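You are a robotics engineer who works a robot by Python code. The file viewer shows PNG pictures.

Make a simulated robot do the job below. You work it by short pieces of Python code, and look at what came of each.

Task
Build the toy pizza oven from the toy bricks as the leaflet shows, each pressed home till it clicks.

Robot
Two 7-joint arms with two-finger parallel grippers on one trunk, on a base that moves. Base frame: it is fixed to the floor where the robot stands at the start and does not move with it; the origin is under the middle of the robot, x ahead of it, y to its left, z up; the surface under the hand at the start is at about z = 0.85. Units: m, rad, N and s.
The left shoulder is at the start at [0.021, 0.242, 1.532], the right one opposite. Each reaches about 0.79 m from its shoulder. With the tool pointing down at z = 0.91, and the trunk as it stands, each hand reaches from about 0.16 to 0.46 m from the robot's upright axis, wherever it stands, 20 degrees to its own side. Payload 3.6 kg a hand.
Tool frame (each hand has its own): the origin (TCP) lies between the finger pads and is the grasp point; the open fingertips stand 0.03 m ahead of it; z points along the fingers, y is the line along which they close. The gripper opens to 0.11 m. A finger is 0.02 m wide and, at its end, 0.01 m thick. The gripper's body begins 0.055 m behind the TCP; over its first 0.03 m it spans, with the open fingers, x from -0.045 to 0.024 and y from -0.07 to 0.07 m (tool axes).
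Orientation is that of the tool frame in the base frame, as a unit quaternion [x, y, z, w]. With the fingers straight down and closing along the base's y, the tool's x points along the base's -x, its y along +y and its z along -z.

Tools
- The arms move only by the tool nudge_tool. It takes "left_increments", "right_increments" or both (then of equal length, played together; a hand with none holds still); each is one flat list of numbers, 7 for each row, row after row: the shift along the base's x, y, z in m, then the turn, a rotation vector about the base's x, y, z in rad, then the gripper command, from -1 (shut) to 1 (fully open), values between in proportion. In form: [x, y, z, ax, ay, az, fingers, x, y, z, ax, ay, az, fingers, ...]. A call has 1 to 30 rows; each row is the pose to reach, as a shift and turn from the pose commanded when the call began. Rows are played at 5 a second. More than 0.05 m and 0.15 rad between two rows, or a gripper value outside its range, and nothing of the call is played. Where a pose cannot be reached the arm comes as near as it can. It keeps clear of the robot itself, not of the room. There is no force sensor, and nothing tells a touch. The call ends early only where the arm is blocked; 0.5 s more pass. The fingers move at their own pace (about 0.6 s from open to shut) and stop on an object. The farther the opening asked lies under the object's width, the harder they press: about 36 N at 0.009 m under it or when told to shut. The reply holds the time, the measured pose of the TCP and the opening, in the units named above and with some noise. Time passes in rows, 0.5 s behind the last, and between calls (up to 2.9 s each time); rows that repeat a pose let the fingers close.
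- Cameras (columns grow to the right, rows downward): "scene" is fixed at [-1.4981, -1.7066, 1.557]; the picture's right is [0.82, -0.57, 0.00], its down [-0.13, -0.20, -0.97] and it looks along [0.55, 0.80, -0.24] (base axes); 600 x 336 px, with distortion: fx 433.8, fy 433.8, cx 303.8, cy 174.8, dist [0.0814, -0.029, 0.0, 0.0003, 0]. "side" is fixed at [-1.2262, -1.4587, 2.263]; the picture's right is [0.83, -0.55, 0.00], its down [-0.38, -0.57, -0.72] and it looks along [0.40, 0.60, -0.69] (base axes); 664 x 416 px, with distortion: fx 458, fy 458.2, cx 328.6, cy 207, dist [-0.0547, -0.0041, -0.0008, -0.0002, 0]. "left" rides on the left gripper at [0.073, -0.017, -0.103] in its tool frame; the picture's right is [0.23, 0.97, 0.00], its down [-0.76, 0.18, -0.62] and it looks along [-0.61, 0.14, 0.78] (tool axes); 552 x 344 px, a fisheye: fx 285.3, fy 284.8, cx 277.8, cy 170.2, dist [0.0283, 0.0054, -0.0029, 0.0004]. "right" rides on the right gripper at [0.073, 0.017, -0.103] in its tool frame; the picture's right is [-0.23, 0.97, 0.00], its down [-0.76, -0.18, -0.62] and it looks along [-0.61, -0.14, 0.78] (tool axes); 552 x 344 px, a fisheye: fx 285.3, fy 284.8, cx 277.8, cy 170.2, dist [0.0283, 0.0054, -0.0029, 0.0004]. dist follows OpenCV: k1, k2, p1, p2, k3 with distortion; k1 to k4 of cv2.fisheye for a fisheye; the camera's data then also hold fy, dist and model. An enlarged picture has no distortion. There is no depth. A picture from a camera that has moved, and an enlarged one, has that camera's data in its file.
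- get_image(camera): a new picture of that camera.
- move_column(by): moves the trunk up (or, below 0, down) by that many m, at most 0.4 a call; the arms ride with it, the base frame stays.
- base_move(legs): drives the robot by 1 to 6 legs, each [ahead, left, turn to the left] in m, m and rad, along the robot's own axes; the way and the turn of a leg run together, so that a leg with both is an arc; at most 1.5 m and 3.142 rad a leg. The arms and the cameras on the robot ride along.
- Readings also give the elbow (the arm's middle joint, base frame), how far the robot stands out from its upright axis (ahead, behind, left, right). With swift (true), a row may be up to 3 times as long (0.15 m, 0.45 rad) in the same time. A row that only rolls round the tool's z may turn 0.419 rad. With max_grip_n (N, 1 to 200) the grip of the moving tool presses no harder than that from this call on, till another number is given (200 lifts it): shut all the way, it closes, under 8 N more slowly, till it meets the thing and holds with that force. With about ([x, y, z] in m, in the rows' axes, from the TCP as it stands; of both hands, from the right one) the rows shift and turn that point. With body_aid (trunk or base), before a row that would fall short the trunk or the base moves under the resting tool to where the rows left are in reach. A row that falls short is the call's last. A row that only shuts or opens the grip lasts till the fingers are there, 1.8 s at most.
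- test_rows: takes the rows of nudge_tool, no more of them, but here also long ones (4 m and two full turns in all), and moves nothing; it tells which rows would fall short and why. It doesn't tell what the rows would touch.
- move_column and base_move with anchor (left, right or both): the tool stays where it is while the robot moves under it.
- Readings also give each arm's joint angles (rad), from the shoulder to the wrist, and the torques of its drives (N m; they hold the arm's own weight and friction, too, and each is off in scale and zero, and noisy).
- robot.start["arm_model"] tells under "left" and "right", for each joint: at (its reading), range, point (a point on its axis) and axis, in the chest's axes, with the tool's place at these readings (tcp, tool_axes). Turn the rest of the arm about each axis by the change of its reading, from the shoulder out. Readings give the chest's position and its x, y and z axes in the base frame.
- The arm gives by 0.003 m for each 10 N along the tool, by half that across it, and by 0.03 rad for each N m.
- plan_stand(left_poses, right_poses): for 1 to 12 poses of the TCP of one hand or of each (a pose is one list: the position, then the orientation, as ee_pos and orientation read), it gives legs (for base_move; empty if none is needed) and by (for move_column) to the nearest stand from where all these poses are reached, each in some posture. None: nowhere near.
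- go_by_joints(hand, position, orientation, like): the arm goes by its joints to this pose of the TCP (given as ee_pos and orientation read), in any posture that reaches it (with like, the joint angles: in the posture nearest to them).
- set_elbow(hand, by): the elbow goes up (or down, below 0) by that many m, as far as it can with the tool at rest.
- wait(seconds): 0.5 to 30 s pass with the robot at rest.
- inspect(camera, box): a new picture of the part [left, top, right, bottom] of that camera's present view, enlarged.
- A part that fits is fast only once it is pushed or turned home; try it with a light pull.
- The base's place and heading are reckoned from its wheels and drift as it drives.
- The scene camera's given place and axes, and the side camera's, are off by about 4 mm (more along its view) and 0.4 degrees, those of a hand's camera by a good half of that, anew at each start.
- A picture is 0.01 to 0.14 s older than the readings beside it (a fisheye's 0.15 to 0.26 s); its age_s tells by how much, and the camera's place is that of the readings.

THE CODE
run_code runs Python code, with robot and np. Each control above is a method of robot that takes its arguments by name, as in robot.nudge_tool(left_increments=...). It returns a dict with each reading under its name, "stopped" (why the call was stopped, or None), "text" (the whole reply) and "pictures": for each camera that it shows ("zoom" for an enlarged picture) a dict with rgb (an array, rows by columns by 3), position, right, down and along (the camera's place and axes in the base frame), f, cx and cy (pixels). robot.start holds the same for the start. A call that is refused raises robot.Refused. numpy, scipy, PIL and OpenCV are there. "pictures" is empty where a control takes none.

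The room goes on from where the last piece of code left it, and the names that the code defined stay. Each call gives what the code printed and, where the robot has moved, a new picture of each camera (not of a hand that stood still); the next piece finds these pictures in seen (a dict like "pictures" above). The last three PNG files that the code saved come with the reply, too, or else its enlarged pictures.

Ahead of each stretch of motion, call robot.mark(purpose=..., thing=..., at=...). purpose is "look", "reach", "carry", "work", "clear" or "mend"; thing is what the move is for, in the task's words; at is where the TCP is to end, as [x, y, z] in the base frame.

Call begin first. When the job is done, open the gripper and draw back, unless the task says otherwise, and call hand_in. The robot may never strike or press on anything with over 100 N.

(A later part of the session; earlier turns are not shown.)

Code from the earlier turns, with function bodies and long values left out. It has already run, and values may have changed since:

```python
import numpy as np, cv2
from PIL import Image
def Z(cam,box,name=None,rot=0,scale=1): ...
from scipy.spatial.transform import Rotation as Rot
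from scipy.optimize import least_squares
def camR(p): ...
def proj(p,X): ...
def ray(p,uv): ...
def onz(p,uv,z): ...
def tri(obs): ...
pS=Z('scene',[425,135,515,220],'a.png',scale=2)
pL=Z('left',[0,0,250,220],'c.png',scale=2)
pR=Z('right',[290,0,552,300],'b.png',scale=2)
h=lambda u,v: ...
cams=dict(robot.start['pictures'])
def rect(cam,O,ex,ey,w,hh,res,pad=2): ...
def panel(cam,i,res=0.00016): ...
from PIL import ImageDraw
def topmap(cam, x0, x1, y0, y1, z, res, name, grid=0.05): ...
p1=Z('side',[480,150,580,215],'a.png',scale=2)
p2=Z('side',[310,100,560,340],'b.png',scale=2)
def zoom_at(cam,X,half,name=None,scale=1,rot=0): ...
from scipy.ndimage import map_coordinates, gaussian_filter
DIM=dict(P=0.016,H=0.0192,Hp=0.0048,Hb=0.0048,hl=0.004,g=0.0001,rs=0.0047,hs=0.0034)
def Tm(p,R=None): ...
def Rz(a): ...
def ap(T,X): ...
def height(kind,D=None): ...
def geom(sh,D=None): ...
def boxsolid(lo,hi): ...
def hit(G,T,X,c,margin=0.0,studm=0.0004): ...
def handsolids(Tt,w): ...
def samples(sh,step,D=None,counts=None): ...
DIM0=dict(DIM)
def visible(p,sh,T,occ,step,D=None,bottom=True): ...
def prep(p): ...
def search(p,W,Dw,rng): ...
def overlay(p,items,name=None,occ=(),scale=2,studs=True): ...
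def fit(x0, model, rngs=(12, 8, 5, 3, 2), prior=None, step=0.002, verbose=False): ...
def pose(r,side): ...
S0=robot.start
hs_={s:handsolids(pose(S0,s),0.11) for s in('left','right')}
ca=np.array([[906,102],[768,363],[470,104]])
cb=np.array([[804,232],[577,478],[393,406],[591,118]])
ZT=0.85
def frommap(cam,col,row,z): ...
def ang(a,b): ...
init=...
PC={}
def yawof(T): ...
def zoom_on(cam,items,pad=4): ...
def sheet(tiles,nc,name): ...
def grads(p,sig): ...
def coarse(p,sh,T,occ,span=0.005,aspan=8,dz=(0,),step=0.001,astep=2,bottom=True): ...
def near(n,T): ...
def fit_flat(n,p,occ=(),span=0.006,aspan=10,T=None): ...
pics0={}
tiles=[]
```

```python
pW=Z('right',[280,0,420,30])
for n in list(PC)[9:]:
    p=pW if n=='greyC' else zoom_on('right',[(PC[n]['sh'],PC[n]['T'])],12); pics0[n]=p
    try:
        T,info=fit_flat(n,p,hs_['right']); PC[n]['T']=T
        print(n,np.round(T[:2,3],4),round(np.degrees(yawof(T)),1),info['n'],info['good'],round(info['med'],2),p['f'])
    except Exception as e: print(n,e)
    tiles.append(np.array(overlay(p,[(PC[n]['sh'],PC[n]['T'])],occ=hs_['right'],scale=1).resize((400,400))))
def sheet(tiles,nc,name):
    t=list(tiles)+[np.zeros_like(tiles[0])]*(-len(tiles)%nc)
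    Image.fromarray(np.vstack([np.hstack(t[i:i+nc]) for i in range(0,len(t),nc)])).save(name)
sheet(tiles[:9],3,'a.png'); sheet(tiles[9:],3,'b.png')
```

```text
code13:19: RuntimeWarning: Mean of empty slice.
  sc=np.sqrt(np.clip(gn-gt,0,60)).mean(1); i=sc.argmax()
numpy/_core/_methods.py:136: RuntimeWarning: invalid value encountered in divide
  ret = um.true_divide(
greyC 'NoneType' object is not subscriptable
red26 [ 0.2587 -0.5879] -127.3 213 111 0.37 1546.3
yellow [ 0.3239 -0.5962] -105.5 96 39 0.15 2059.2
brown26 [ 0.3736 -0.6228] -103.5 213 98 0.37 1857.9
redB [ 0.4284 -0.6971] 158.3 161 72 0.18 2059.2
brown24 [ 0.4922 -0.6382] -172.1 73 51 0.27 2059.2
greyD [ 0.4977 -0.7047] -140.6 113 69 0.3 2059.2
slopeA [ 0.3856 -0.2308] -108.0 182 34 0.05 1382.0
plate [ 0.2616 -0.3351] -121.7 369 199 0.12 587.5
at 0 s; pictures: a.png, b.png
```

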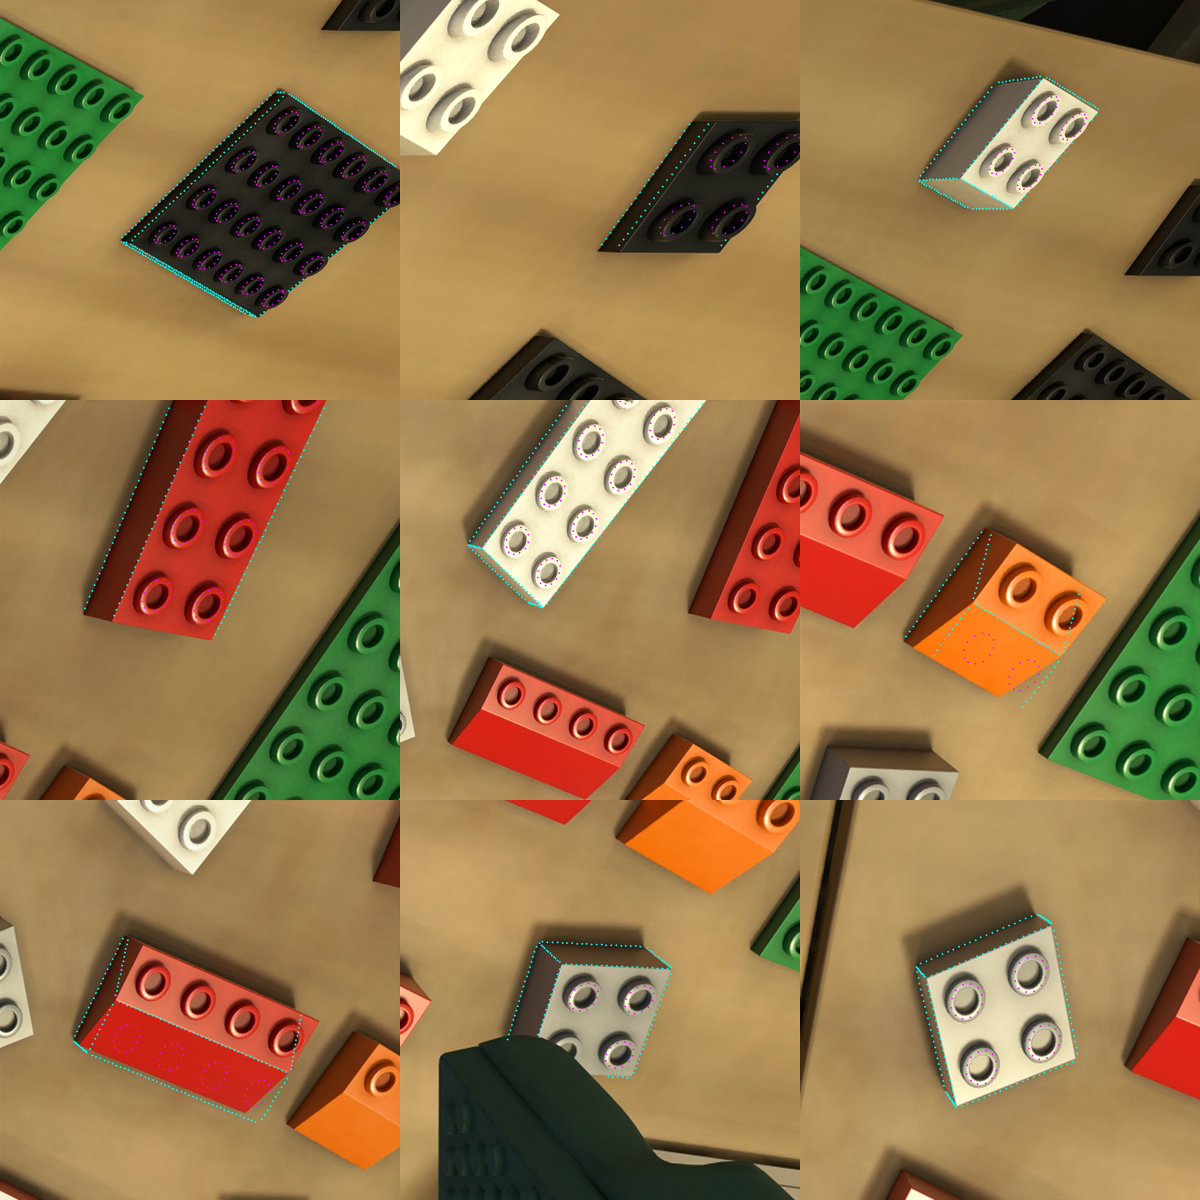

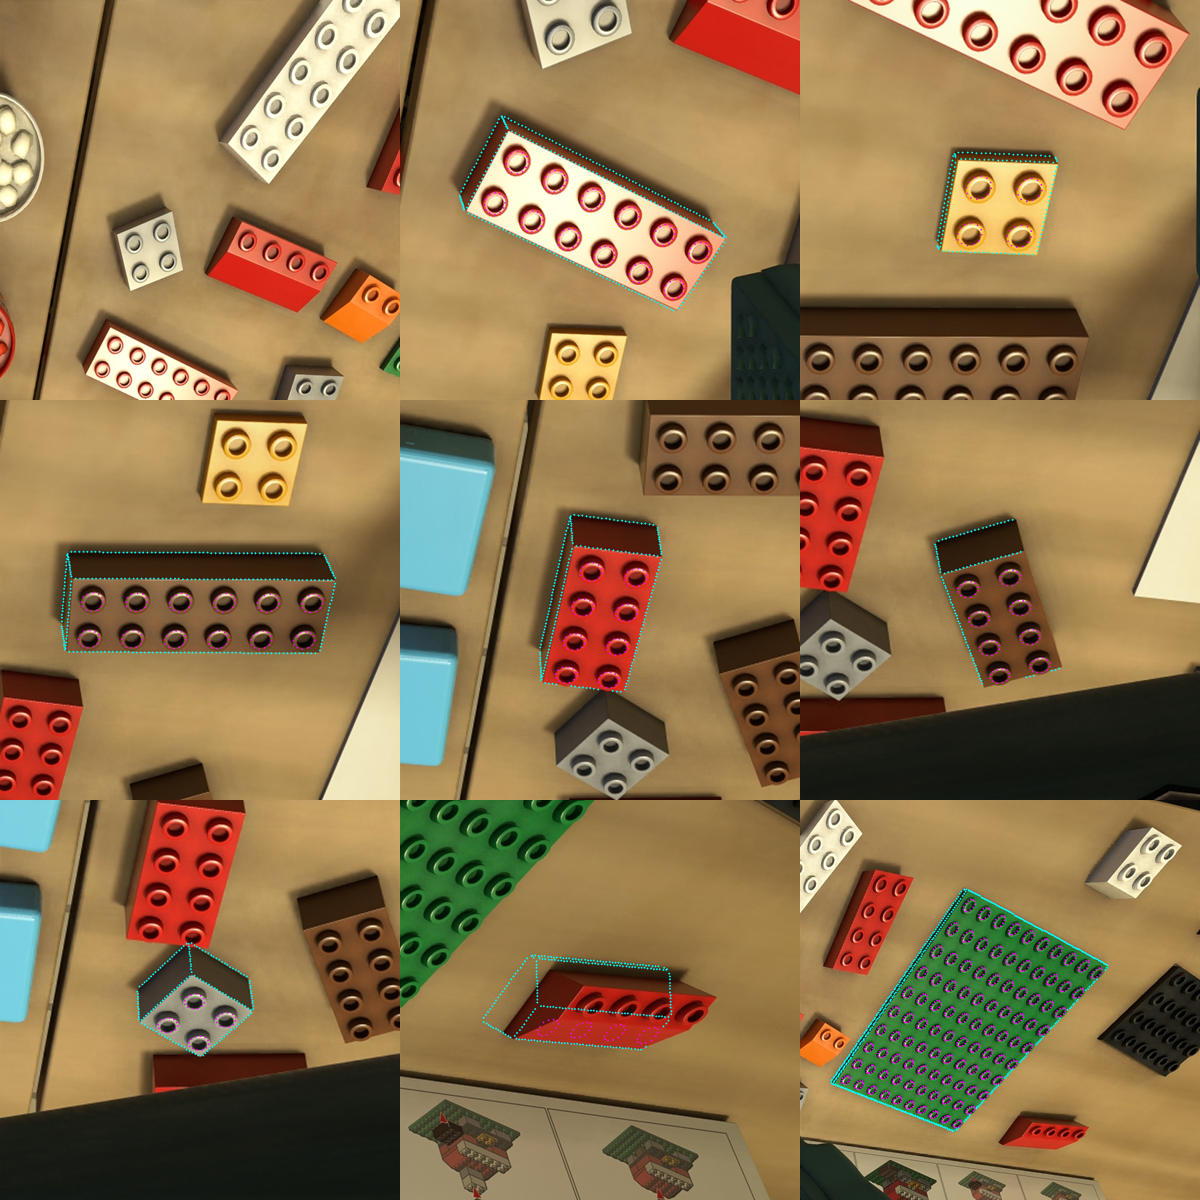

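```python
def visible(p,sh,T,occ,step,D=None,bottom=True):
    X,Dv,F,G=samples(sh,step,D); c=np.asarray(p['position']); cl=ap(np.linalg.inv(T),c)
    ff=(G['N']@cl-G['d'])/np.linalg.norm(cl)
    vis=(ff[F[:,0]]>0.06)|(ff[F[:,1]]>0.06)
    if not bottom: vis&=X[:,2]>1e-6
    W=ap(T,X); vis&=~hit(G,T,W,c,-0.0001)
    for Go,To in occ:
        if vis.any(): vis[vis]&=~hit(Go,To,W[vis],c,Go.get('m',0.0))
    vis&=((W-c)@np.asarray(p['along']))>0.01
    uv=proj(p,W); Hh,Ww=p['rgb'].shape[:2]
    vis&=(uv[:,0]>4)&(uv[:,0]<Ww-5)&(uv[:,1]>4)&(uv[:,1]<Hh-5)
    return vis,X,Dv
for n in('orange','slopeB','slopeA'):
    PC[n]['T']=PC[n]['T']@Tm([0,0,0],Rz(np.pi))
PC['slopeA']['T'][:2,3]=[0.389,-0.219]
for n in('orange','slopeB','slopeA'):
    T,info=fit_flat(n,pics0[n],hs_['right'],span=0.008); PC[n]['T']=T; print(n,T[:2,3],np.degrees(yawof(T)),info)
T,info=fit_flat('greyC',pR,hs_['right']); PC['greyC']['T']=T; print(T[:2,3],np.degrees(yawof(T)),info)
names=['black1','white22','redA','orange','slopeB','greyA','greyB','red26','yellow','brown26','redB','greyD','slopeA','plate','blackS']
keys=['H','Hp','Hb','hl','g']
def mk(x):
    D=dict(DIM); D.update(zip(keys,x[:5])); o=[]
    Rw=Rot.from_rotvec([x[6],x[7],0]).as_matrix(); W=Tm([0.3,-0.45,x[5]],Rw)@Tm([-0.3,0.45,0])
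    for i,n in enumerate(names):
        a=x[8+3*i:11+3*i]; o.append((pics0[n],PC[n]['sh'],W@Tm([a[0],a[1],0],Rz(a[2])),OC[n],D,True))
    return o
OC={n:hs_['right']+near(n,PC[n]['T']) for n in names}
x0=np.r_[[DIM[k] for k in keys],ZT,0,0,np.concatenate([[*PC[n]['T'][:2,3],yawof(PC[n]['T'])] for n in names])]
import time; t0=time.time()
x,info=fit(x0,mk,(6,4,2),step=0.003); print(time.time()-t0)
print(dict(zip(keys,np.round(x[:5]*1000,2))),x[5:8],info['n'],info['good'],info['med'],np.round(info['sd'][:8]*1000,3))
```

```text
orange [ 0.24476056 -0.46310326] 52.00465221964914 {'n': 105, 'good': 47, 'med': 0.08519649081381865, 'sd': array([2.30102878e-05, 2.55543831e-05, 1.74719114e-03])}
slopeB [ 0.20832652 -0.51975914] 57.86957551126011 {'n': 153, 'good': 82, 'med': 0.16043957816388987, 'sd': array([1.97541574e-05, 2.61980880e-05, 7.37120839e-04])}
slopeA [ 0.3946819  -0.21940036] 72.06912771351281 {'n': 189, 'good': 97, 'med': 0.15703992029076153, 'sd': array([2.73000180e-05, 5.06233159e-05, 1.06008299e-03])}
[ 0.05828639 -0.55283464] -107.60692886191391 {'n': 57, 'good': 37, 'med': 0.1025217867683007, 'sd': array([9.14337980e-05, 1.97879305e-04, 6.91928626e-03])}
80.05857491493225
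{'H': np.float64(18.86), 'Hp': np.float64(6.01), 'Hb': np.float64(5.96), 'hl': np.float64(6.85), 'g': np.float64(0.34)} [ 0.85044475 -0.00390435  0.00255043] 1552 1172 0.11970701778384438 [0.035 0.037 0.101 0.084 0.013 0.254 0.376 0.566]
at 0 s; pictures: none, as the robot has not moved
```

```python
DIM.update(H=0.0191,Hp=0.0062,Hb=0.0062,hl=0.0066,g=0.0003)
# line the side zoom up on known corners (top faces)
def topc(n): return ap(PC[n]['T'],[0,0,height(PC[n]['sh'][0])+0.003])
obs={'greyA':(62,392),'red26':(186,566),'yellow':(327,539),'brown26':(487,501),'redB':(752,560),'brown24':(729,407),'greyD':(892,499),'greyB':(52,646)}
dd=np.array([h(*v)-proj(p1,topc(n)) for n,v in obs.items()]); print(np.round(dd,1))
p1c=dict(p1); p1c['cx']+=dd[:,0].mean(); p1c['cy']+=dd[:,1].mean()
def addp(n,sh,c,a,b):
    z=ZT+height(sh[0])+0.003; X=onz(p1c,[h(*c),h(*a),h(*b)],z); d=X[2]-X[1]
    PC[n]=dict(sh=sh,T=Tm([X[0,0],X[0,1],ZT],Rz(np.arctan2(d[1],d[0]))))
addp('redC',('b',4,2),(981,434),(951,390),(1044,469))
addp('red22',('b',2,2),(830,283),(807,268),(852,273))
addp('greyE',('b',2,2),(690,215),(680,229),(718,225))
addp('black2',('p',6,4),(598,133),(505,95),(588,194))
for n in('redC','red22','greyE','black2'):
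    T,info=fit_flat(n,p1c,[],span=0.008); PC[n]['T']=T; print(n,T[:2,3],np.degrees(yawof(T)),info)
overlay(p1c,[(q['sh'],q['T']) for q in PC.values()],'a.png')
# floor contacts of table legs and the base wheels
print(onz(p2,[h(637,745),h(660,790),h(680,785),h(320,605),h(520,600),h(556,565),h(284,555)],0))
print(onz(p2,[h(500,48),h(709,407),h(1130,337)],0.85))
print(onz(p1c,[h(165,432),h(624,360),h(492,228)],0.852))
overlay(pS,[(q['sh'],q['T']) for q in PC.values()],'b.png')
```

```text
[[6.4 4.5]
 [1.7 5.3]
 [6.9 5.4]
 [7.6 4.4]
 [7.4 5.2]
 [5.9 4.3]
 [7.5 4. ]
 [7.2 4.8]]
redC [ 0.55680293 -0.70028344] -102.4872159592294 {'n': 141, 'good': 111, 'med': 0.2440068860422674, 'sd': array([8.34250952e-05, 7.51922909e-05, 3.40411127e-03])}
red22 [ 0.58548687 -0.61199192] -48.32714331055928 {'n': 108, 'good': 84, 'med': 0.18577483886570578, 'sd': array([1.24805427e-04, 9.39734873e-05, 4.94359081e-03])}
greyE [ 0.57478152 -0.55472661] -25.16477873550232 {'n': 103, 'good': 57, 'med': 0.13666530716272815, 'sd': array([1.26993601e-04, 9.28675503e-05, 9.70633071e-03])}
black2 [ 0.60764535 -0.48591221] -110.67374058562713 {'n': 171, 'good': 80, 'med': 0.2124092672398031, 'sd': array([0.00010483, 0.00016463, 0.00293967])}
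[[ 0.0593732  -0.56634141  0.        ]
 [ 0.03214462 -0.65087944  0.        ]
 [ 0.06603712 -0.66228375  0.        ]
 [-0.21863489 -0.02737968  0.        ]
 [ 0.09167426 -0.22033566  0.        ]
 [ 0.19994994 -0.1942207   0.        ]
 [-0.20874825  0.10678774  0.        ]]
[[ 0.31492537  0.23404061  0.85      ]
 [-0.00195803 -0.57944048  0.85      ]
 [ 0.5650117  -0.7970717   0.85      ]]
[[ 0.32834697 -0.51755668  0.852     ]
 [ 0.50669324 -0.58565689  0.852     ]
 [ 0.52940483 -0.50406656  0.852     ]]
at 0 s; pictures: a.png, b.png
```

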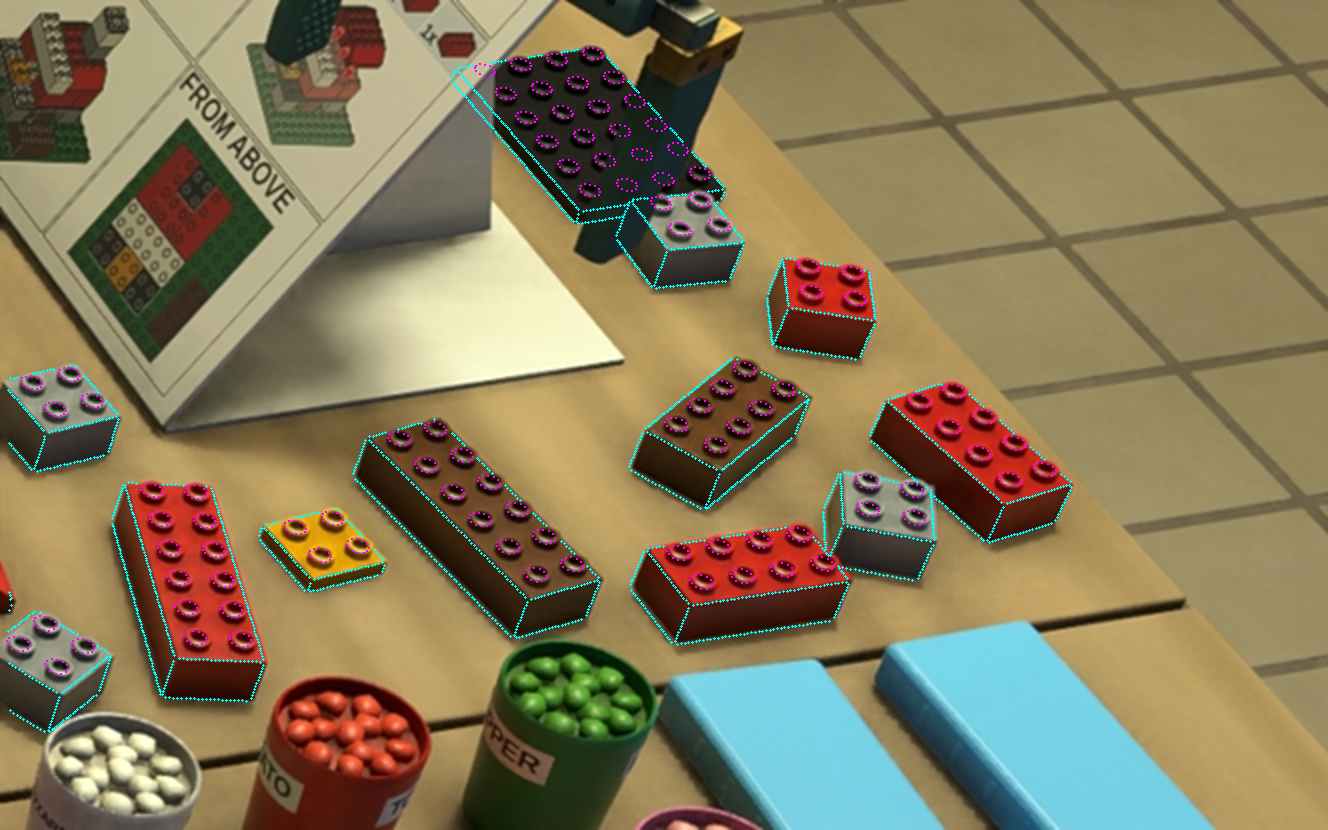

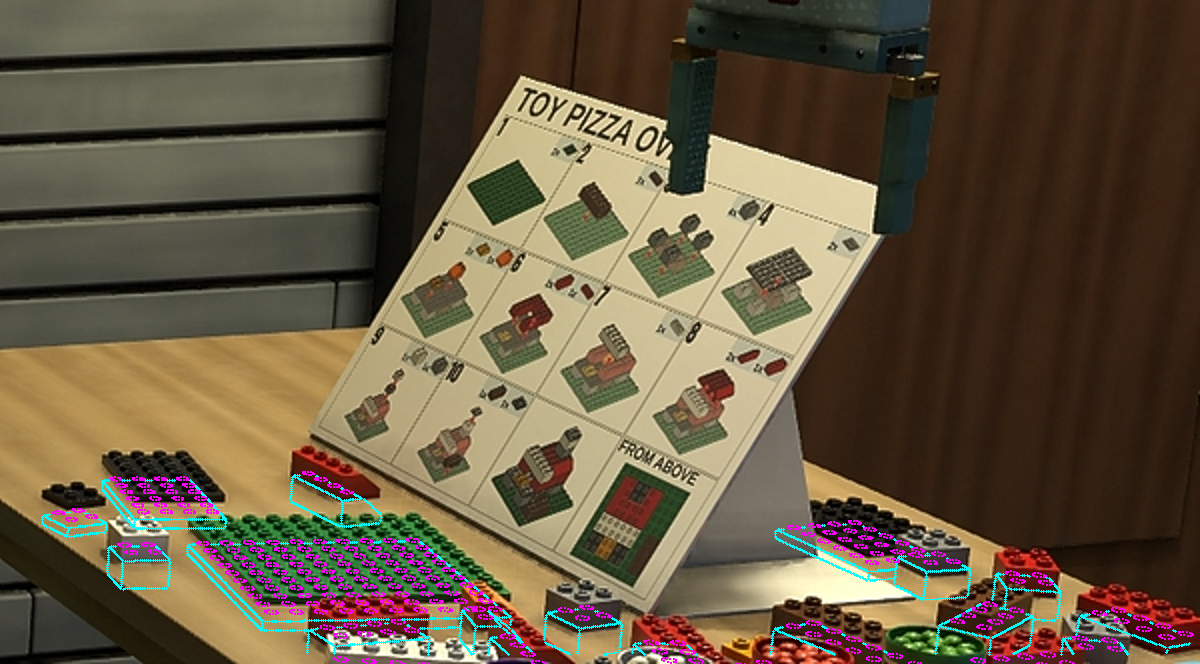

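```python
AM=robot.start['arm_model']
def rod(a,t):
    K=np.array([[0,-a[2],a[1]],[a[2],0,-a[0]],[-a[1],a[0],0]]); return np.eye(3)+np.sin(t)*K+(1-np.cos(t))*K@K
for s in AM:
    m=AM[s]; m['A']=np.array(m['axis']); m['A']/=np.linalg.norm(m['A'],axis=1,keepdims=True); m['Pn']=np.array(m['point']); m['lo'],m['hi']=np.array(m['range']).T
def fk(s,q):
    m=AM[s]; R=np.eye(3); t=np.zeros(3); pts=[];ax=[]
    for i in range(7):
        pts.append(R@m['Pn'][i]+t); ax.append(R@m['A'][i])
        Ri=rod(m['A'][i],q[i]-m['at'][i]); t=t+R@(m['Pn'][i]-Ri@m['Pn'][i]); R=R@Ri
    return Tm(R@np.array(m['tcp'])+t,R@np.array(m['tool_axes']).T),np.array(pts),np.array(ax)
def ik(s,T,q0,it=60,mar=0.03,null=None):
    m=AM[s]; q=np.array(q0,float)
    for k in range(it):
        F,P,A=fk(s,q); e=np.r_[T[:3,3]-F[:3,3],0.25*Rot.from_matrix(T[:3,:3]@F[:3,:3].T).as_rotvec()]
        if np.linalg.norm(e)<2e-4: return q,True
        J=np.vstack([np.cross(A,F[:3,3]-P).T,0.25*A.T])
        dq=J.T@np.linalg.solve(J@J.T+1e-4*np.eye(6),e)
        lim=((q<=m['lo']+mar+1e-6)&(dq<0))|((q>=m['hi']-mar-1e-6)&(dq>0))
        if lim.any(): J[:,lim]=0; dq=J.T@np.linalg.solve(J@J.T+1e-4*np.eye(6),e)
        q=np.clip(q+dq*min(1,0.5/max(np.abs(dq).max(),1e-9)),m['lo']+mar,m['hi']-mar)
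    return q,False
for s in AM:
    F,P,A=fk(s,np.zeros(7)); print(s,np.round(F,3),np.round(P,3),np.round(A,2),sep='\n')
    for q4 in(0.035,0.2,0.4,0.6,2.5):
        P=fk(s,[0,0,0,q4,0,0,0])[1]; print(q4,np.linalg.norm(P[5]-P[1]))
pb=Z('scene',[300,0,520,200],'a.png',scale=2)
pc=Z('side',[320,0,560,180],'b.png',scale=2)
def Rdown(psi): # tool pointing down, tool x (camera side) at heading psi
    x=np.array([np.cos(psi),np.sin(psi),0]); z=np.array([0,0,-1.]); return np.stack([x,np.cross(z,x),z],1)
def P7(p,R): return [float(v) for v in np.r_[p,Rot.from_matrix(R).as_quat()]]
for grp in(['black2'],['redC'],['redC','black2','plate'],['redC','black2','plate','greyC','black1','white22']):
    try:
        r=robot.plan_stand(right_poses=[P7([*PC[n]['T'][:2,3],0.885],Rdown(np.radians(159))) for n in grp]); print(grp,r['text'])
    except Exception as e: print(grp,e)
```

```text
left
[[-1.     0.     0.     0.02 ]
 [ 0.     1.    -0.     0.242]
 [-0.    -0.    -1.    -0.79 ]
 [ 0.     0.     0.     1.   ]]
[[ 0.02   0.174  0.   ]
 [ 0.02   0.242  0.   ]
 [ 0.02   0.242 -0.093]
 [ 0.049  0.242 -0.312]
 [ 0.02   0.242 -0.404]
 [ 0.02   0.242 -0.6  ]
 [ 0.02   0.242 -0.655]]
[[ 0.   -1.    0.  ]
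 [ 1.    0.    0.  ]
 [-0.    0.    1.  ]
 [-0.   -1.    0.  ]
 [-0.    0.    1.  ]
 [-0.   -0.87  0.5 ]
 [-0.    0.    1.  ]]
0.035 0.6009790017232701
0.2 0.6028792098355155
0.4 0.5996939119550616
0.6 0.5905263339365154
2.5 0.24561229814273428
right
[[-1.    -0.     0.     0.02 ]
 [-0.     1.    -0.    -0.242]
 [-0.    -0.    -1.    -0.79 ]
 [ 0.     0.     0.     1.   ]]
[[ 0.02  -0.173  0.   ]
 [ 0.02  -0.241  0.   ]
 [ 0.02  -0.241 -0.093]
 [ 0.049 -0.241 -0.312]
 [ 0.02  -0.241 -0.404]
 [ 0.02  -0.241 -0.6  ]
 [ 0.02  -0.241 -0.655]]
[[ 0.   -1.    0.  ]
 [-1.   -0.   -0.  ]
 [ 0.   -0.   -1.  ]
 [ 0.   -1.    0.  ]
 [ 0.   -0.   -1.  ]
 [ 0.   -0.87 -0.5 ]
 [ 0.   -0.   -1.  ]]
0.035 0.6007666914489941
0.2 0.6026722236382346
0.4 0.5994951941015411
0.6 0.5903377932056164
2.5 0.24558629847027785
['black2'] legs: [[0.075, -0.075, 0.0], [0.0, 0.0, 0.262]]
by: -0.3
['redC'] legs: [[0.0, -0.225, 0.0], [0.0, 0.0, 0.524]]
by: -0.3
['redC', 'black2', 'plate'] legs: [[0.0, -0.225, 0.0], [0.0, 0.0, 0.524]]
by: -0.2
['redC', 'black2', 'plate', 'greyC', 'black1', 'white22'] legs: None
by: None
at 0 s; pictures: scene, side, a.png, b.png
```

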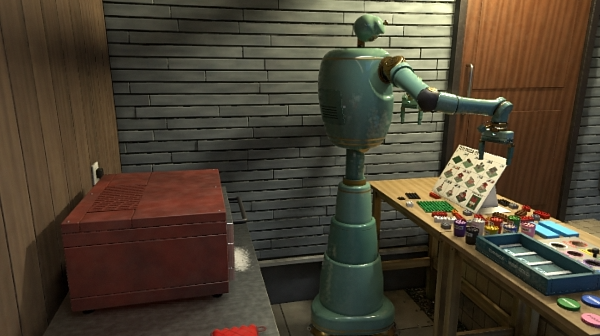

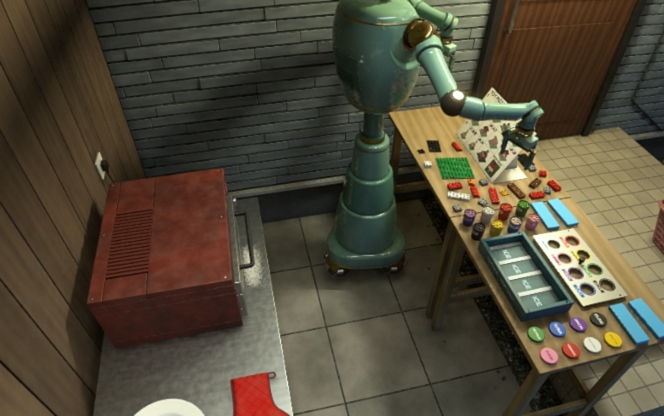

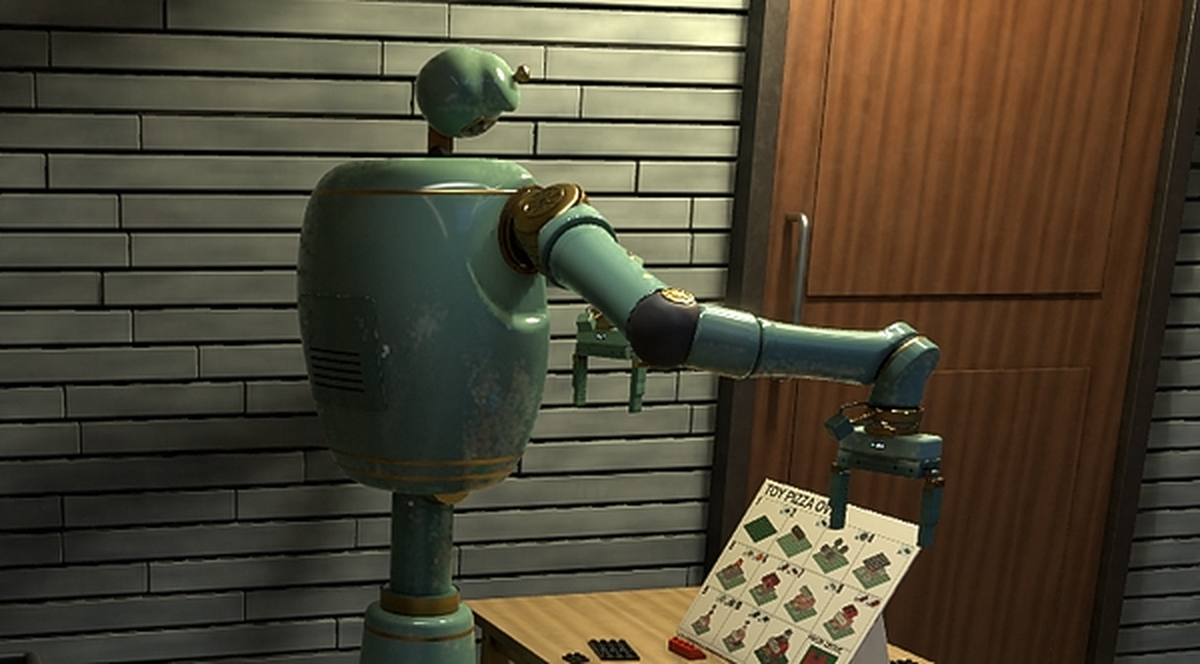

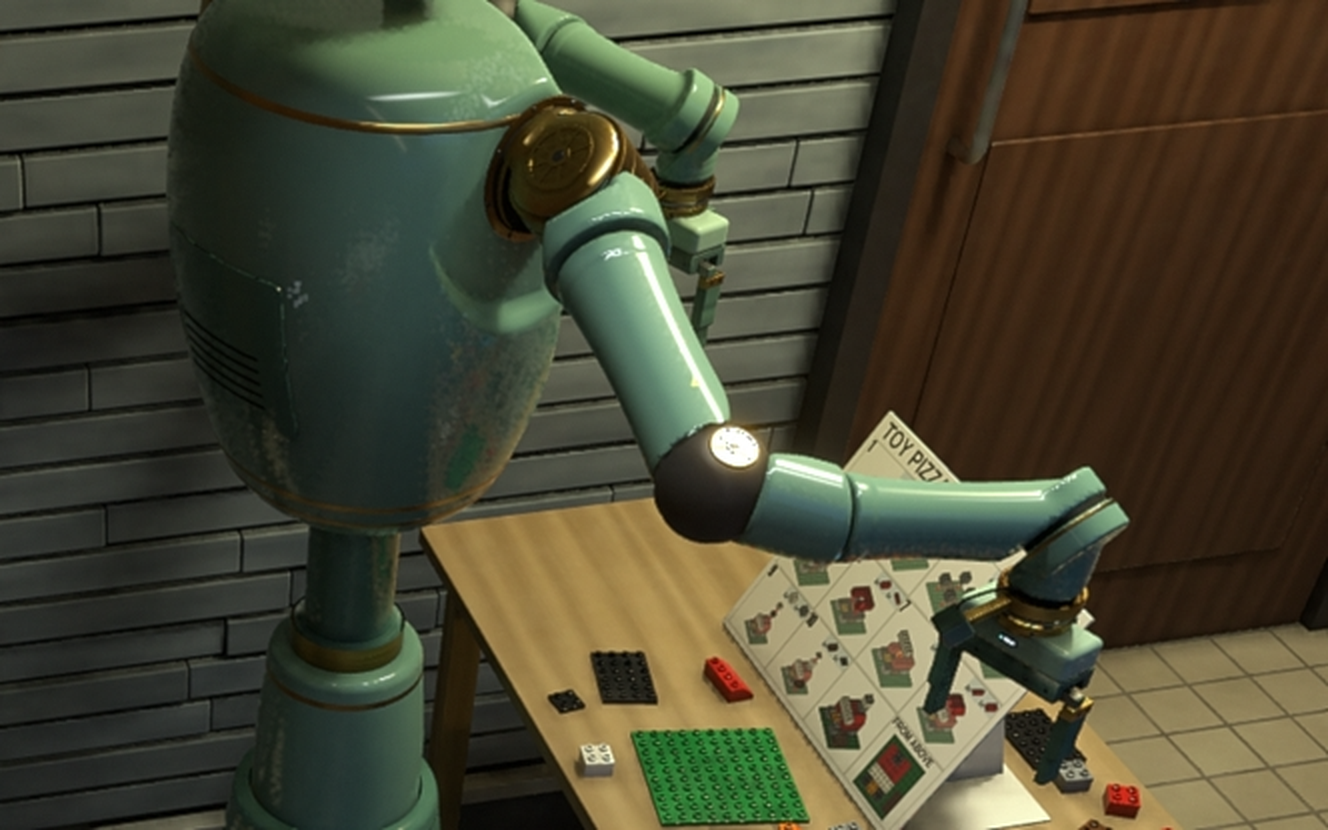

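```python
Z0={s:fk(s,np.zeros(7)) for s in AM}
def wrap(a): return (a+np.pi)%(2*np.pi)-np.pi
q4s=np.linspace(0.2,2.513,200); wv={s:np.array([fk(s,[0,0,0,a,0,0,0])[1][5]-Z0[s][1][1] for a in q4s]) for s in AM}
PH=np.radians(np.arange(0,360,5.))
def aik(s,T,mar=0.05):
    # T in chest frame; gives joint sets, elbow places, wrist
    F0,P0,A0=Z0[s]; S=P0[1]; W=T[:3,3]-0.19*T[:3,2]; d=W-S; L=np.linalg.norm(d); Ls=np.linalg.norm(wv[s],axis=1)
    if L>Ls[0]-0.002 or L<Ls[-1]+0.003: return np.zeros((0,7)),np.zeros((0,3)),W
    q4=np.interp(-L,-Ls,q4s); w=np.array([np.interp(q4,q4s,wv[s][:,k]) for k in range(3)])
    R0=Rot.align_vectors([d],[w])[0]; R3=Rot.from_rotvec(PH[:,None]*d/L)*R0
    E=S+R3.apply(P0[3]-S); e=R3.as_euler('YXZ'); sg=np.array([-1,np.sign(A0[1][0]),np.sign(A0[2][2])])
    e2=np.stack([e[:,0]+np.pi,np.pi-e[:,1],e[:,2]+np.pi],1)
    M=((R3*Rot.from_rotvec([0,-q4,0])).inv()*Rot.from_matrix(T[:3,:3]@np.diag([-1.,1,-1]))).as_matrix()
    c6=(M[:,2,2]-0.25)/0.75; ok=np.abs(c6)<1; Q=[];EE=[]; sz=np.sign(A0[4][2]); a6=np.array([0,-np.sqrt(.75),0.5*sz])
    for s6 in(1,-1):
        q6=s6*np.arccos(np.clip(c6,-1,1)); R6=Rot.from_rotvec(q6[:,None]*a6).as_matrix()
        t5=np.arctan2(M[:,1,2],M[:,0,2])-np.arctan2(R6[:,1,2],R6[:,0,2])
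        N=np.transpose(Rot.from_rotvec(t5[:,None]*[0,0,1.]).as_matrix()@R6,(0,2,1))@M; t7=np.arctan2(N[:,1,0],N[:,0,0])
        for ee in(e,e2):
            q=wrap(np.column_stack([ee*sg,np.full(len(PH),q4),t5*sz,q6,t7*sz]))
            g=ok&((q>AM[s]['lo']+mar)&(q<AM[s]['hi']-mar))[:,[0,1,2,4,5,6]].all(1); Q.append(q[g]);EE.append(E[g])
    return np.vstack(Q),np.vstack(EE),W
def chestT(r): return Tm(r['chest position'],np.array(r['chest axes']).T)
Tc=np.linalg.inv(chestT(S0))@pose(S0,'right'); Q,E,W=aik('right',Tc); i=np.abs(Q-S0['right_joint angles']).max(1).argmin(); print(len(Q),Q[i],fk('right',Q[i])[0]-Tc)
TA=np.radians(-21.1); ea=np.array([np.cos(TA),np.sin(TA),0]); eb=np.array([-np.sin(TA),np.cos(TA),0]); ez=np.array([0,0,1.])
LEAF=dict(o=np.array([0.3283,-0.5176,0.852]),e1=eb,e2=0.5*ea+0.866*ez,l1=0.42,l2=0.299)
def dleaf(X):
    d=X-LEAF['o']; a=np.clip(d@LEAF['e1'],0,LEAF['l1']); b=np.clip(d@LEAF['e2'],0,LEAF['l2'])
    return np.linalg.norm(d-a[...,None]*LEAF['e1']-b[...,None]*LEAF['e2'],axis=-1)-0.003
def dchest(Xc): # chest frame
    z=Xc[...,2]; r=np.interp(z,[-0.6,-0.42,-0.40,-0.33,-0.2,-0.05,0.05,0.1],[0.1,0.06,0.12,0.15,0.175,0.175,0.15,0.05])
    return np.hypot(Xc[...,0],Xc[...,1])-r
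HP=np.array([(x,y,z) for x in(-.045,.024) for y in(-.07,0,.07) for z in(-.055,-.10)]+[(0.09,.017,-.11),(0.07,.017,-.09),(0.085,.03,-.125),(0.085,0,-.125)])
def armclear(s,Tch,T,E,W):
    # E,W chest frame -> clearance to leaflet, and to chest
    t=np.linspace(0,1,12)[None,:,None]; Fa=E[:,None]*(1-t)+W*t; rf=np.linspace(.05,.04,12)
    S=Z0[s][1][1]; Ua=S*(1-t)+E[:,None]*t; Wr=W+np.linspace(0,0.085,4)[:,None]*(Tch[:3,:3].T@T[:3,2])
    hp=ap(T,HP)
    cl=np.minimum((dleaf(ap(Tch,Fa))-rf).min(1),(dleaf(ap(Tch,Ua))-.045).min(1))
    cl=np.minimum(cl,min((dleaf(ap(Tch,Wr))-.045).min(),dleaf(hp).min()))
    cc=np.minimum((dchest(Fa)-rf).min(1),(dchest(Ua[:,4:])-.045).min(1)); cc=np.minimum(cc,min((dchest(Wr)-.045).min(),dchest(ap(np.linalg.inv(Tch),hp)).min()))
    return cl,cc
def best(s,Tch,T):
    Q,E,W=aik(s,np.linalg.inv(Tch)@T)
    if len(Q)==0: return -1,None,None
    cl,cc=armclear(s,Tch,T,E,W); c=np.minimum(cl,cc+0.01); i=c.argmax(); return c[i],Q[i],ap(Tch,E[i])
def stand(a,b,hd,z): return Tm(a*ea+b*eb+z*ez,Rz(TA+np.radians(hd)))
res=[]
Tb2=Tm([*PC['black2']['T'][:2,3],0.881],Rdown(TA)); 
for a in(0,0.03,0.06):
  for b in np.arange(-0.4,0.01,0.05):
    for hd in(40,50,60,70,80,90,100):
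      for z in(1.25,1.3,1.35,1.4):
        res.append((round(best('right',stand(a,b,hd,z),Tb2)[0],3),a,round(b,2),hd,z))
res.sort(reverse=True)
for a in(0,0.03,0.06): print([tuple(map(float,r)) for r in res if r[1]==a][:12])
```

```text
170 [-0.83824617  1.0318728   0.82890444  1.4710687   1.76940069 -1.75251997
  0.05704785] [[-1.19133778e-05 -2.30596868e-04  2.20976341e-04 -6.67465963e-05]
 [-2.28576417e-04 -2.12021068e-08 -4.12500386e-04 -1.92712940e-04]
 [-2.20663237e-04 -4.13943622e-04 -1.18552384e-05 -2.57699433e-05]
 [ 0.00000000e+00  0.00000000e+00  0.00000000e+00  0.00000000e+00]]
[(0.005, 0.0, -0.25, 90.0, 1.3), (0.004, 0.0, -0.2, 80.0, 1.3), (0.004, 0.0, -0.3, 90.0, 1.3), (0.003, 0.0, -0.15, 80.0, 1.3), (0.003, 0.0, -0.2, 90.0, 1.3), (0.003, 0.0, -0.2, 90.0, 1.25), (0.003, 0.0, -0.2, 80.0, 1.25), (0.003, 0.0, -0.25, 90.0, 1.25), (0.003, 0.0, -0.25, 80.0, 1.25), (0.003, 0.0, -0.3, 90.0, 1.25), (0.002, 0.0, -0.15, 80.0, 1.25), (0.001, 0.0, -0.2, 80.0, 1.35)]
[(0.017, 0.03, -0.2, 80.0, 1.3), (0.017, 0.03, -0.25, 90.0, 1.3), (0.016, 0.03, -0.15, 80.0, 1.3), (0.016, 0.03, -0.2, 90.0, 1.35), (0.016, 0.03, -0.2, 90.0, 1.3), (0.016, 0.03, -0.25, 90.0, 1.35), (0.016, 0.03, -0.25, 80.0, 1.3), (0.016, 0.03, -0.3, 90.0, 1.35), (0.016, 0.03, -0.3, 90.0, 1.3), (0.015, 0.03, -0.15, 80.0, 1.35), (0.015, 0.03, -0.2, 90.0, 1.25), (0.015, 0.03, -0.2, 80.0, 1.35)]
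[(0.026, 0.06, -0.2, 80.0, 1.3), (0.026, 0.06, -0.25, 90.0, 1.35), (0.026, 0.06, -0.25, 90.0, 1.3), (0.026, 0.06, -0.25, 80.0, 1.3), (0.026, 0.06, -0.3, 90.0, 1.35), (0.026, 0.06, -0.3, 90.0, 1.3), (0.025, 0.06, -0.15, 80.0, 1.35), (0.025, 0.06, -0.15, 80.0, 1.3), (0.025, 0.06, -0.2, 90.0, 1.35), (0.025, 0.06, -0.2, 90.0, 1.3), (0.025, 0.06, -0.2, 80.0, 1.35), (0.025, 0.06, -0.3, 80.0, 1.3)]
at 0 s; pictures: none, as the robot has not moved
```

```python
def tocorr(p,obs):
    # small turn of the camera that lines known points up
    def mkp(x):
        q={k:v for k,v in p.items() if k in('position','f','cx','cy','rgb')}; R=Rot.from_rotvec(x[:3]).as_matrix()
        for k in('right','down','along'): q[k]=R@p[k]
        q['position']=p['position']+x[3:]; return q
    s=least_squares(lambda x:np.r_[np.concatenate([proj(mkp(x),X)-uv for X,uv in obs]),x[:3]/0.007,x[3:]/0.005],np.zeros(6)); print(np.round(s.x,4),np.round(s.fun[:-6],1)); return mkp(s.x),s.x
pSc,xS=tocorr(pS,[(topc('white22'),h(136,522)),(topc('blackS'),h(73,487)),(topc('black1'),h(162,469)),(topc('greyA'),h(584,587)),(topc('greyE'),h(932,533)),(topc('red22'),h(1026,552)),(topc('plate'),h(344,551)),(topc('redA'),h(369,600)),(topc('redC'),h(1140,597))])
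def ab(X): X=np.asarray(X); return np.round([X@ea,X@eb,X[2]],4)
for nm,o in dict(finfoot=[(pSc,h(817,557)),(p1c,h(492,228))],corner=[(pSc,h(915,597)),(p1c,h(624,360)),(pR,h(197,679))],BR=[(pSc,h(646,612)),(p1c,h(165,425)),(pL,h(350,162))]).items():
    X,e=tri(o); print(nm,ab(X),e)
def onb(p,uv,b):
    d=ray(p,uv)[0]; o=p['position']; return o+d*(b-o@eb)/(d@eb)
for b in(-0.27,-0.28): print('fin edge',ab(onb(pSc,h(790,390),b)),ab(onb(p1c,h(492,75),b)),ab(onb(pSc,h(817,557),b)),ab(onb(p1c,h(492,228),b)))
print('leaf edge',ab(onb(pSc,h(886,236),-0.366)),ab(onb(p1c,h(553,5),-0.366)),ab(onb(pSc,h(521,75),0.053)))
# cups
for nm,a,b in(('green',(581,692),(267,52+57)),('red',(350,735),(267,52)),('white',(119,765),(276,-3))):
    pass
X,e=tri([(p1c,h(581,692)),(S0['pictures']['right'],(260,107))]); print('green',X,e)
X,e=tri([(p1c,h(350,735)),(S0['pictures']['right'],(267,53))]); print('red',X,e)
for n in PC: print(n,ab(PC[n]['T'][:3,3])[:2],round(np.degrees(wrap(yawof(PC[n]['T'])-TA)),1))
```

```text
[-0.0064  0.0031 -0.0007 -0.0008  0.0011 -0.0027] [ 1.1 -0.   0.3  0.7 -0.  -0.1 -0.6 -0.3  0.2 -0.4  0.2  0.  -0.6 -1.1
 -0.6  1.1 -0.1  0.2]
finfoot [ 0.6789 -0.2754  0.8481] [array([0.1, 0.1]), array([-0.2,  0. ])]
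corner [ 0.6858 -0.3625  0.8494] [array([ 0.3, -0.4]), array([0.5, 1. ]), array([ 0.4, -0.2])]
BR [ 0.4923 -0.3641  0.8554] [array([ 1.4, -0.5]), array([ 0.3, -0.3]), array([ 1.6, -1.2])]
fin edge [ 0.6485 -0.27    0.9628] [ 0.6588 -0.27    0.9223] [ 0.6832 -0.27    0.846 ] [ 0.6836 -0.27    0.843 ]
fin edge [ 0.6408 -0.28    0.966 ] [ 0.6504 -0.28    0.931 ] [ 0.6753 -0.28    0.8498] [ 0.6751 -0.28    0.8523]
leaf edge [ 0.6304 -0.366   1.088 ] [ 0.5936 -0.366   1.035 ] [0.6421 0.053  1.1145]
green [ 0.26978508 -0.73001574  0.9130494 ] [array([-6.8,  1.3]), array([-1.3,  2.6])]
red [ 0.19137164 -0.69946281  0.91119745] [array([-4.5, -0.1]), array([-1.2,  1.6])]
black1 [ 0.3338 -0.0256] -102.8
blackS [ 0.2523 -0.0546] -82.1
white22 [ 0.2414 -0.1721] -99.8
redA [ 0.304  -0.3525] 179.6
white26 [ 0.2911 -0.4235] 154.3
orange [ 0.3951 -0.3439] 73.1
slopeB [ 0.3815 -0.4099] 79.0
greyA [ 0.4499 -0.3559] -84.6
greyB [ 0.3821 -0.4838] -60.8
greyC [ 0.2534 -0.4948] -86.5
red26 [ 0.453  -0.4553] -106.2
yellow [ 0.5168 -0.4396] -84.4
brown26 [ 0.5727 -0.4466] -82.4
redB [ 0.6506 -0.4962] 179.4
brown24 [ 0.689  -0.4183] -151.0
greyD [ 0.718  -0.4783] -119.5
slopeA [ 0.4472 -0.0626] 93.2
plate [ 0.3647 -0.2185] -100.6
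redC [ 0.7716 -0.4529] -81.4
red22 [ 0.7665 -0.3602] -27.2
greyE [ 0.7359 -0.3106] -4.1
black2 [ 0.7418 -0.2346] -89.6
at 0 s; pictures: none, as the robot has not moved
```

```python
def dfin(X):
    a=X@ea;b=X@eb;z=X[...,2]
    nrm=np.array([0.21,0.064]);nrm/=np.linalg.norm(nrm)
    o=np.maximum.reduce([(a-0.679)*nrm[0]+(z-0.85)*nrm[1],-(a-0.492)*0.866+(z-0.852)*0.5,0*a])
    return np.hypot(o,b+0.276)-0.002
dleaf0=dleaf
LEAF['o']=0.4915*ea-0.365*eb+0.853*ez; LEAF['l2']=0.301
def dleaf(X): return np.minimum(dleaf0(X),dfin(X))
HP=np.array([(x,y,z) for x in(-.045,-.01,.024) for y in(-.07,0,.07) for z in(-.055,-.08,-.10)]+[(0.09,.017,-.11),(0.07,.017,-.09),(0.085,.03,-.125),(0.085,0,-.125)])
# name, centre u,v, level of underside, yaw of the piece's x from u (deg), closing axis in the piece
H_,Hp_=0.0192,0.0064
BUILD=[('brown26',4,5,(0,0),0,'y'),
('greyA',2,8,(0,0),0,'x'),('greyB',6,8,(0,0),0,'x'),('greyC',2,2,(0,0),0,'x'),('greyE',6,2,(0,0),0,'x'),
('black2',4,7,(1,0),0,'x'),('black1',4,3,(1,0),0,'x'),
('yellow',4,2,(1,1),0,'x'),('orange',4,6,(1,1),0,'x'),
('redA',2,5,(1,1),90,'x'),('redB',6,5,(1,1),90,'x'),('red26',4,8,(1,1),0,'x'),
('white26',4,4,(2,1),0,'y'),
('redC',4,7,(2,1),90,'y'),('slopeA',2,7,(2,1),-90,'x'),('slopeB',6,7,(2,1),90,'x'),
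('greyD',4,8,(3,1),0,'x'),('white22',4,8,(4,1),0,'x'),('blackS',4,8,(5,1),0,'x'),('brown24',9,3,(0,0),90,'x')]
def target(Tp,u,v,lv,yaw): return Tp@Tm([(u-5)*0.016,(v-5)*0.016,DIM['Hb']+lv[0]*DIM['H']+lv[1]*DIM['Hp']],Rz(np.radians(yaw)))
def gposes(T,ax,sq=False,up=0):
    y=yawof(T); ps=[y+np.pi/2,y-np.pi/2] if ax=='x' else [y,y+np.pi]
    if sq: ps=[y+k*np.pi/2 for k in range(4)]
    return [Tm(T[:3,3]+[0,0,0.035+up],Rdown(p)) for p in ps]
def tilted(Tpiece,t,off=0):
    R=Rot.from_rotvec(ea*np.radians(t)).as_matrix()@Rdown(TA+np.pi/2); tip=Tpiece[:3,3]+eb*off+ez*(0.001+0.01*np.sin(np.radians(t)))
    return Tm(tip-0.03*R[:,2],R)
print(tilted(PC['black2']['T'],30)[:3,2]@eb)
res=[]
for a in(0,0.03,0.06):
  for b in np.arange(-0.45,-0.1,0.05):
    for hd in(30,45,60,75,90):
      if np.hypot(a-0.26,b+0.5)<0.31: continue
      for z in(1.25,1.3,1.35):
        for t in(20,30,40):
          res.append((round(best('right',stand(a,b,hd,z),tilted(PC['black2']['T'],t,-0.02))[0],3),a,round(b,2),hd,z,t))
res.sort(reverse=True)
for a in(0,0.03,0.06): print([tuple(map(float,r)) for r in res if r[1]==a][:10])
```

```text
0.4999999999999999
[(0.022, 0.0, -0.3, 75.0, 1.25, 40.0), (0.022, 0.0, -0.3, 60.0, 1.25, 40.0), (0.018, 0.0, -0.25, 60.0, 1.25, 40.0), (0.012, 0.0, -0.3, 75.0, 1.3, 40.0), (0.012, 0.0, -0.3, 60.0, 1.3, 40.0), (0.011, 0.0, -0.25, 75.0, 1.25, 40.0), (0.008, 0.0, -0.3, 90.0, 1.25, 40.0), (0.006, 0.0, -0.3, 60.0, 1.25, 30.0), (0.003, 0.0, -0.2, 60.0, 1.25, 40.0), (0.003, 0.0, -0.3, 75.0, 1.25, 30.0)]
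[(0.022, 0.03, -0.25, 75.0, 1.25, 40.0), (0.022, 0.03, -0.25, 60.0, 1.25, 40.0), (0.022, 0.03, -0.25, 45.0, 1.25, 40.0), (0.021, 0.03, -0.25, 60.0, 1.3, 40.0), (0.019, 0.03, -0.2, 60.0, 1.25, 40.0), (0.016, 0.03, -0.2, 45.0, 1.25, 40.0), (0.013, 0.03, -0.25, 75.0, 1.3, 40.0), (0.009, 0.03, -0.25, 60.0, 1.25, 30.0), (0.008, 0.03, -0.25, 45.0, 1.3, 40.0), (0.007, 0.03, -0.25, 75.0, 1.3, 20.0)]
[(0.022, 0.06, -0.2, 60.0, 1.25, 40.0), (0.022, 0.06, -0.2, 45.0, 1.25, 40.0), (0.022, 0.06, -0.25, 75.0, 1.3, 40.0), (0.022, 0.06, -0.25, 75.0, 1.25, 40.0), (0.022, 0.06, -0.25, 60.0, 1.3, 40.0), (0.022, 0.06, -0.25, 60.0, 1.25, 40.0), (0.022, 0.06, -0.25, 45.0, 1.3, 40.0), (0.022, 0.06, -0.25, 45.0, 1.25, 40.0), (0.022, 0.06, -0.25, 30.0, 1.25, 40.0), (0.021, 0.06, -0.2, 60.0, 1.3, 40.0)]
at 0 s; pictures: none, as the robot has not moved
```

```python
def score(s,Tch,T,ax,sq):
    o=[]
    for G in gposes(T,ax,sq):
        G2=G.copy(); G2[2,3]+=0.06
        o.append(min(best(s,Tch,G)[0],best(s,Tch,G2)[0]))
    return max(o)
Tp=PC['plate']['T']
def table(a,b,hd,zs,s='right'):
    print('stand',a,b,hd,s,zs)
    for n,u,v,lv,yw,ax in BUILD:
        sq=PC[n]['sh'] in(('b',2,2),('p',2,2))
        f=lambda v:'  -' if v<-0.5 else '%3d'%(v*1000)
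        print('%8s'%n,' '.join(f(score(s,stand(a,b,hd,z),PC[n]['T'],ax,sq)) for z in zs),' | ',' '.join(f(score(s,stand(a,b,hd,z),target(Tp,u,v,lv,yw),ax,False)) for z in zs))
table(0.05,-0.25,75,(1.3,1.35,1.4,1.45,1.5,1.55))
table(0.05,-0.22,50,(1.3,1.35,1.4,1.45,1.5,1.55))
```

```text
stand 0.05 -0.25 75 right (1.3, 1.35, 1.4, 1.45, 1.5, 1.55)
 brown26  33  33  33  33  33  33  |    -   -  87  87  87  87
   greyA   -  37  37  37  37  37  |    -  58  58  58  58  58
   greyB 107 135 135 131 122 111  |    -  68  68  68  68  68
   greyC  95 105 114 112 103  91  |    -  74  88 100 110 100
   greyE  18  15  16   8   -   -  |    -   -  67  76  93 102
  black2  22  20  18   7   -   -  |    -   -  86  86  86  86
  black1 125 122 114 106  96  82  |    -   -  88  98 110 108
  yellow  27  27  27  27  27  27  |    -   -  72  82  92 107
  orange   -  83  83  83  83  83  |    -   - 103 103 103 103
    redA   -   -  70  85 103 103  |    -   -  94  94  94  94
    redB  82  82  82  82  79   -  |    -   -  97 105 105 105
   red26  46  46  46  46  46  46  |    -   -  76  76  76  76
 white26   -  89  99 109 111 101  |    -   -   - 102 118 116
    redC  59  50   -   -   -   -  |    -   -  99  99  99  99
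  slopeA  36  36  36  36  36  36  |    -   -  77  77  77  77
  slopeB   - 103 103 103 103 103  |    -   -   -  87  87  87
   greyD  82  77  70  49   -   -  |    -   -  95  95  95  95
 white22   -  -7   6  18  36  65  |    -   -   - 104 104 104
  blackS  59  68  78  93  85  72  |    -   -   - 114 114 114
 brown24  23  23  23  17   5   -  |    -   -  70  83 100 106
stand 0.05 -0.22 50 right (1.3, 1.35, 1.4, 1.45, 1.5, 1.55)
 brown26  33  33  33  33  33  33  |   85  87  87  87  87  87
   greyA  37  37  37  37  37  37  |   58  58  58  58  58  58
   greyB 135 135 135 135 131 121  |   68  68  68  68  68  68
   greyC   - 125 137 129 121 110  |   63  73  83  93  94  82
   greyE  -4   0  -4   -   -   -  |    -  56  65  75  92  92
  black2  -1  -3   -   -   -   -  |   86  86  86  86  86  86
  black1  99  91  84  75  62  41  |    -  77  84  94 105  94
  yellow  27  27  27  27  27  27  |    -  61  68  77  88  93
  orange   -  83  83  83  83  83  |  103 103 103 103 103 102
    redA   -   -  84  98 116 106  |   91  94  94  94  94  94
    redB  82  82  82  82   -   -  |    -  89  98 105 105 105
   red26  46  46  46  46  46  46  |   76  76  76  76  76  76
 white26   -   - 118 127 121 111  |    -  74  84  99 111 102
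    redC  60  39   -   -   -   -  |    -  99  99  99  99  99
  slopeA  36  36  36  36  36  36  |   77  77  77  77  77  77
  slopeB   - 103 103 103 103 103  |    -  87  87  87  87  87
   greyD  87  82  72   -   -   -  |    -  95  95  95  95  95
 white22 -18  -9   0   9  27  47  |    - 104 104 104 104 104
  blackS  35  45  60  68  57  42  |    - 114 114 114 114 114
 brown24  23  23  23  18   -   -  |    -   -  75  88 104 100
at 0 s; pictures: none, as the robot has not moved
```

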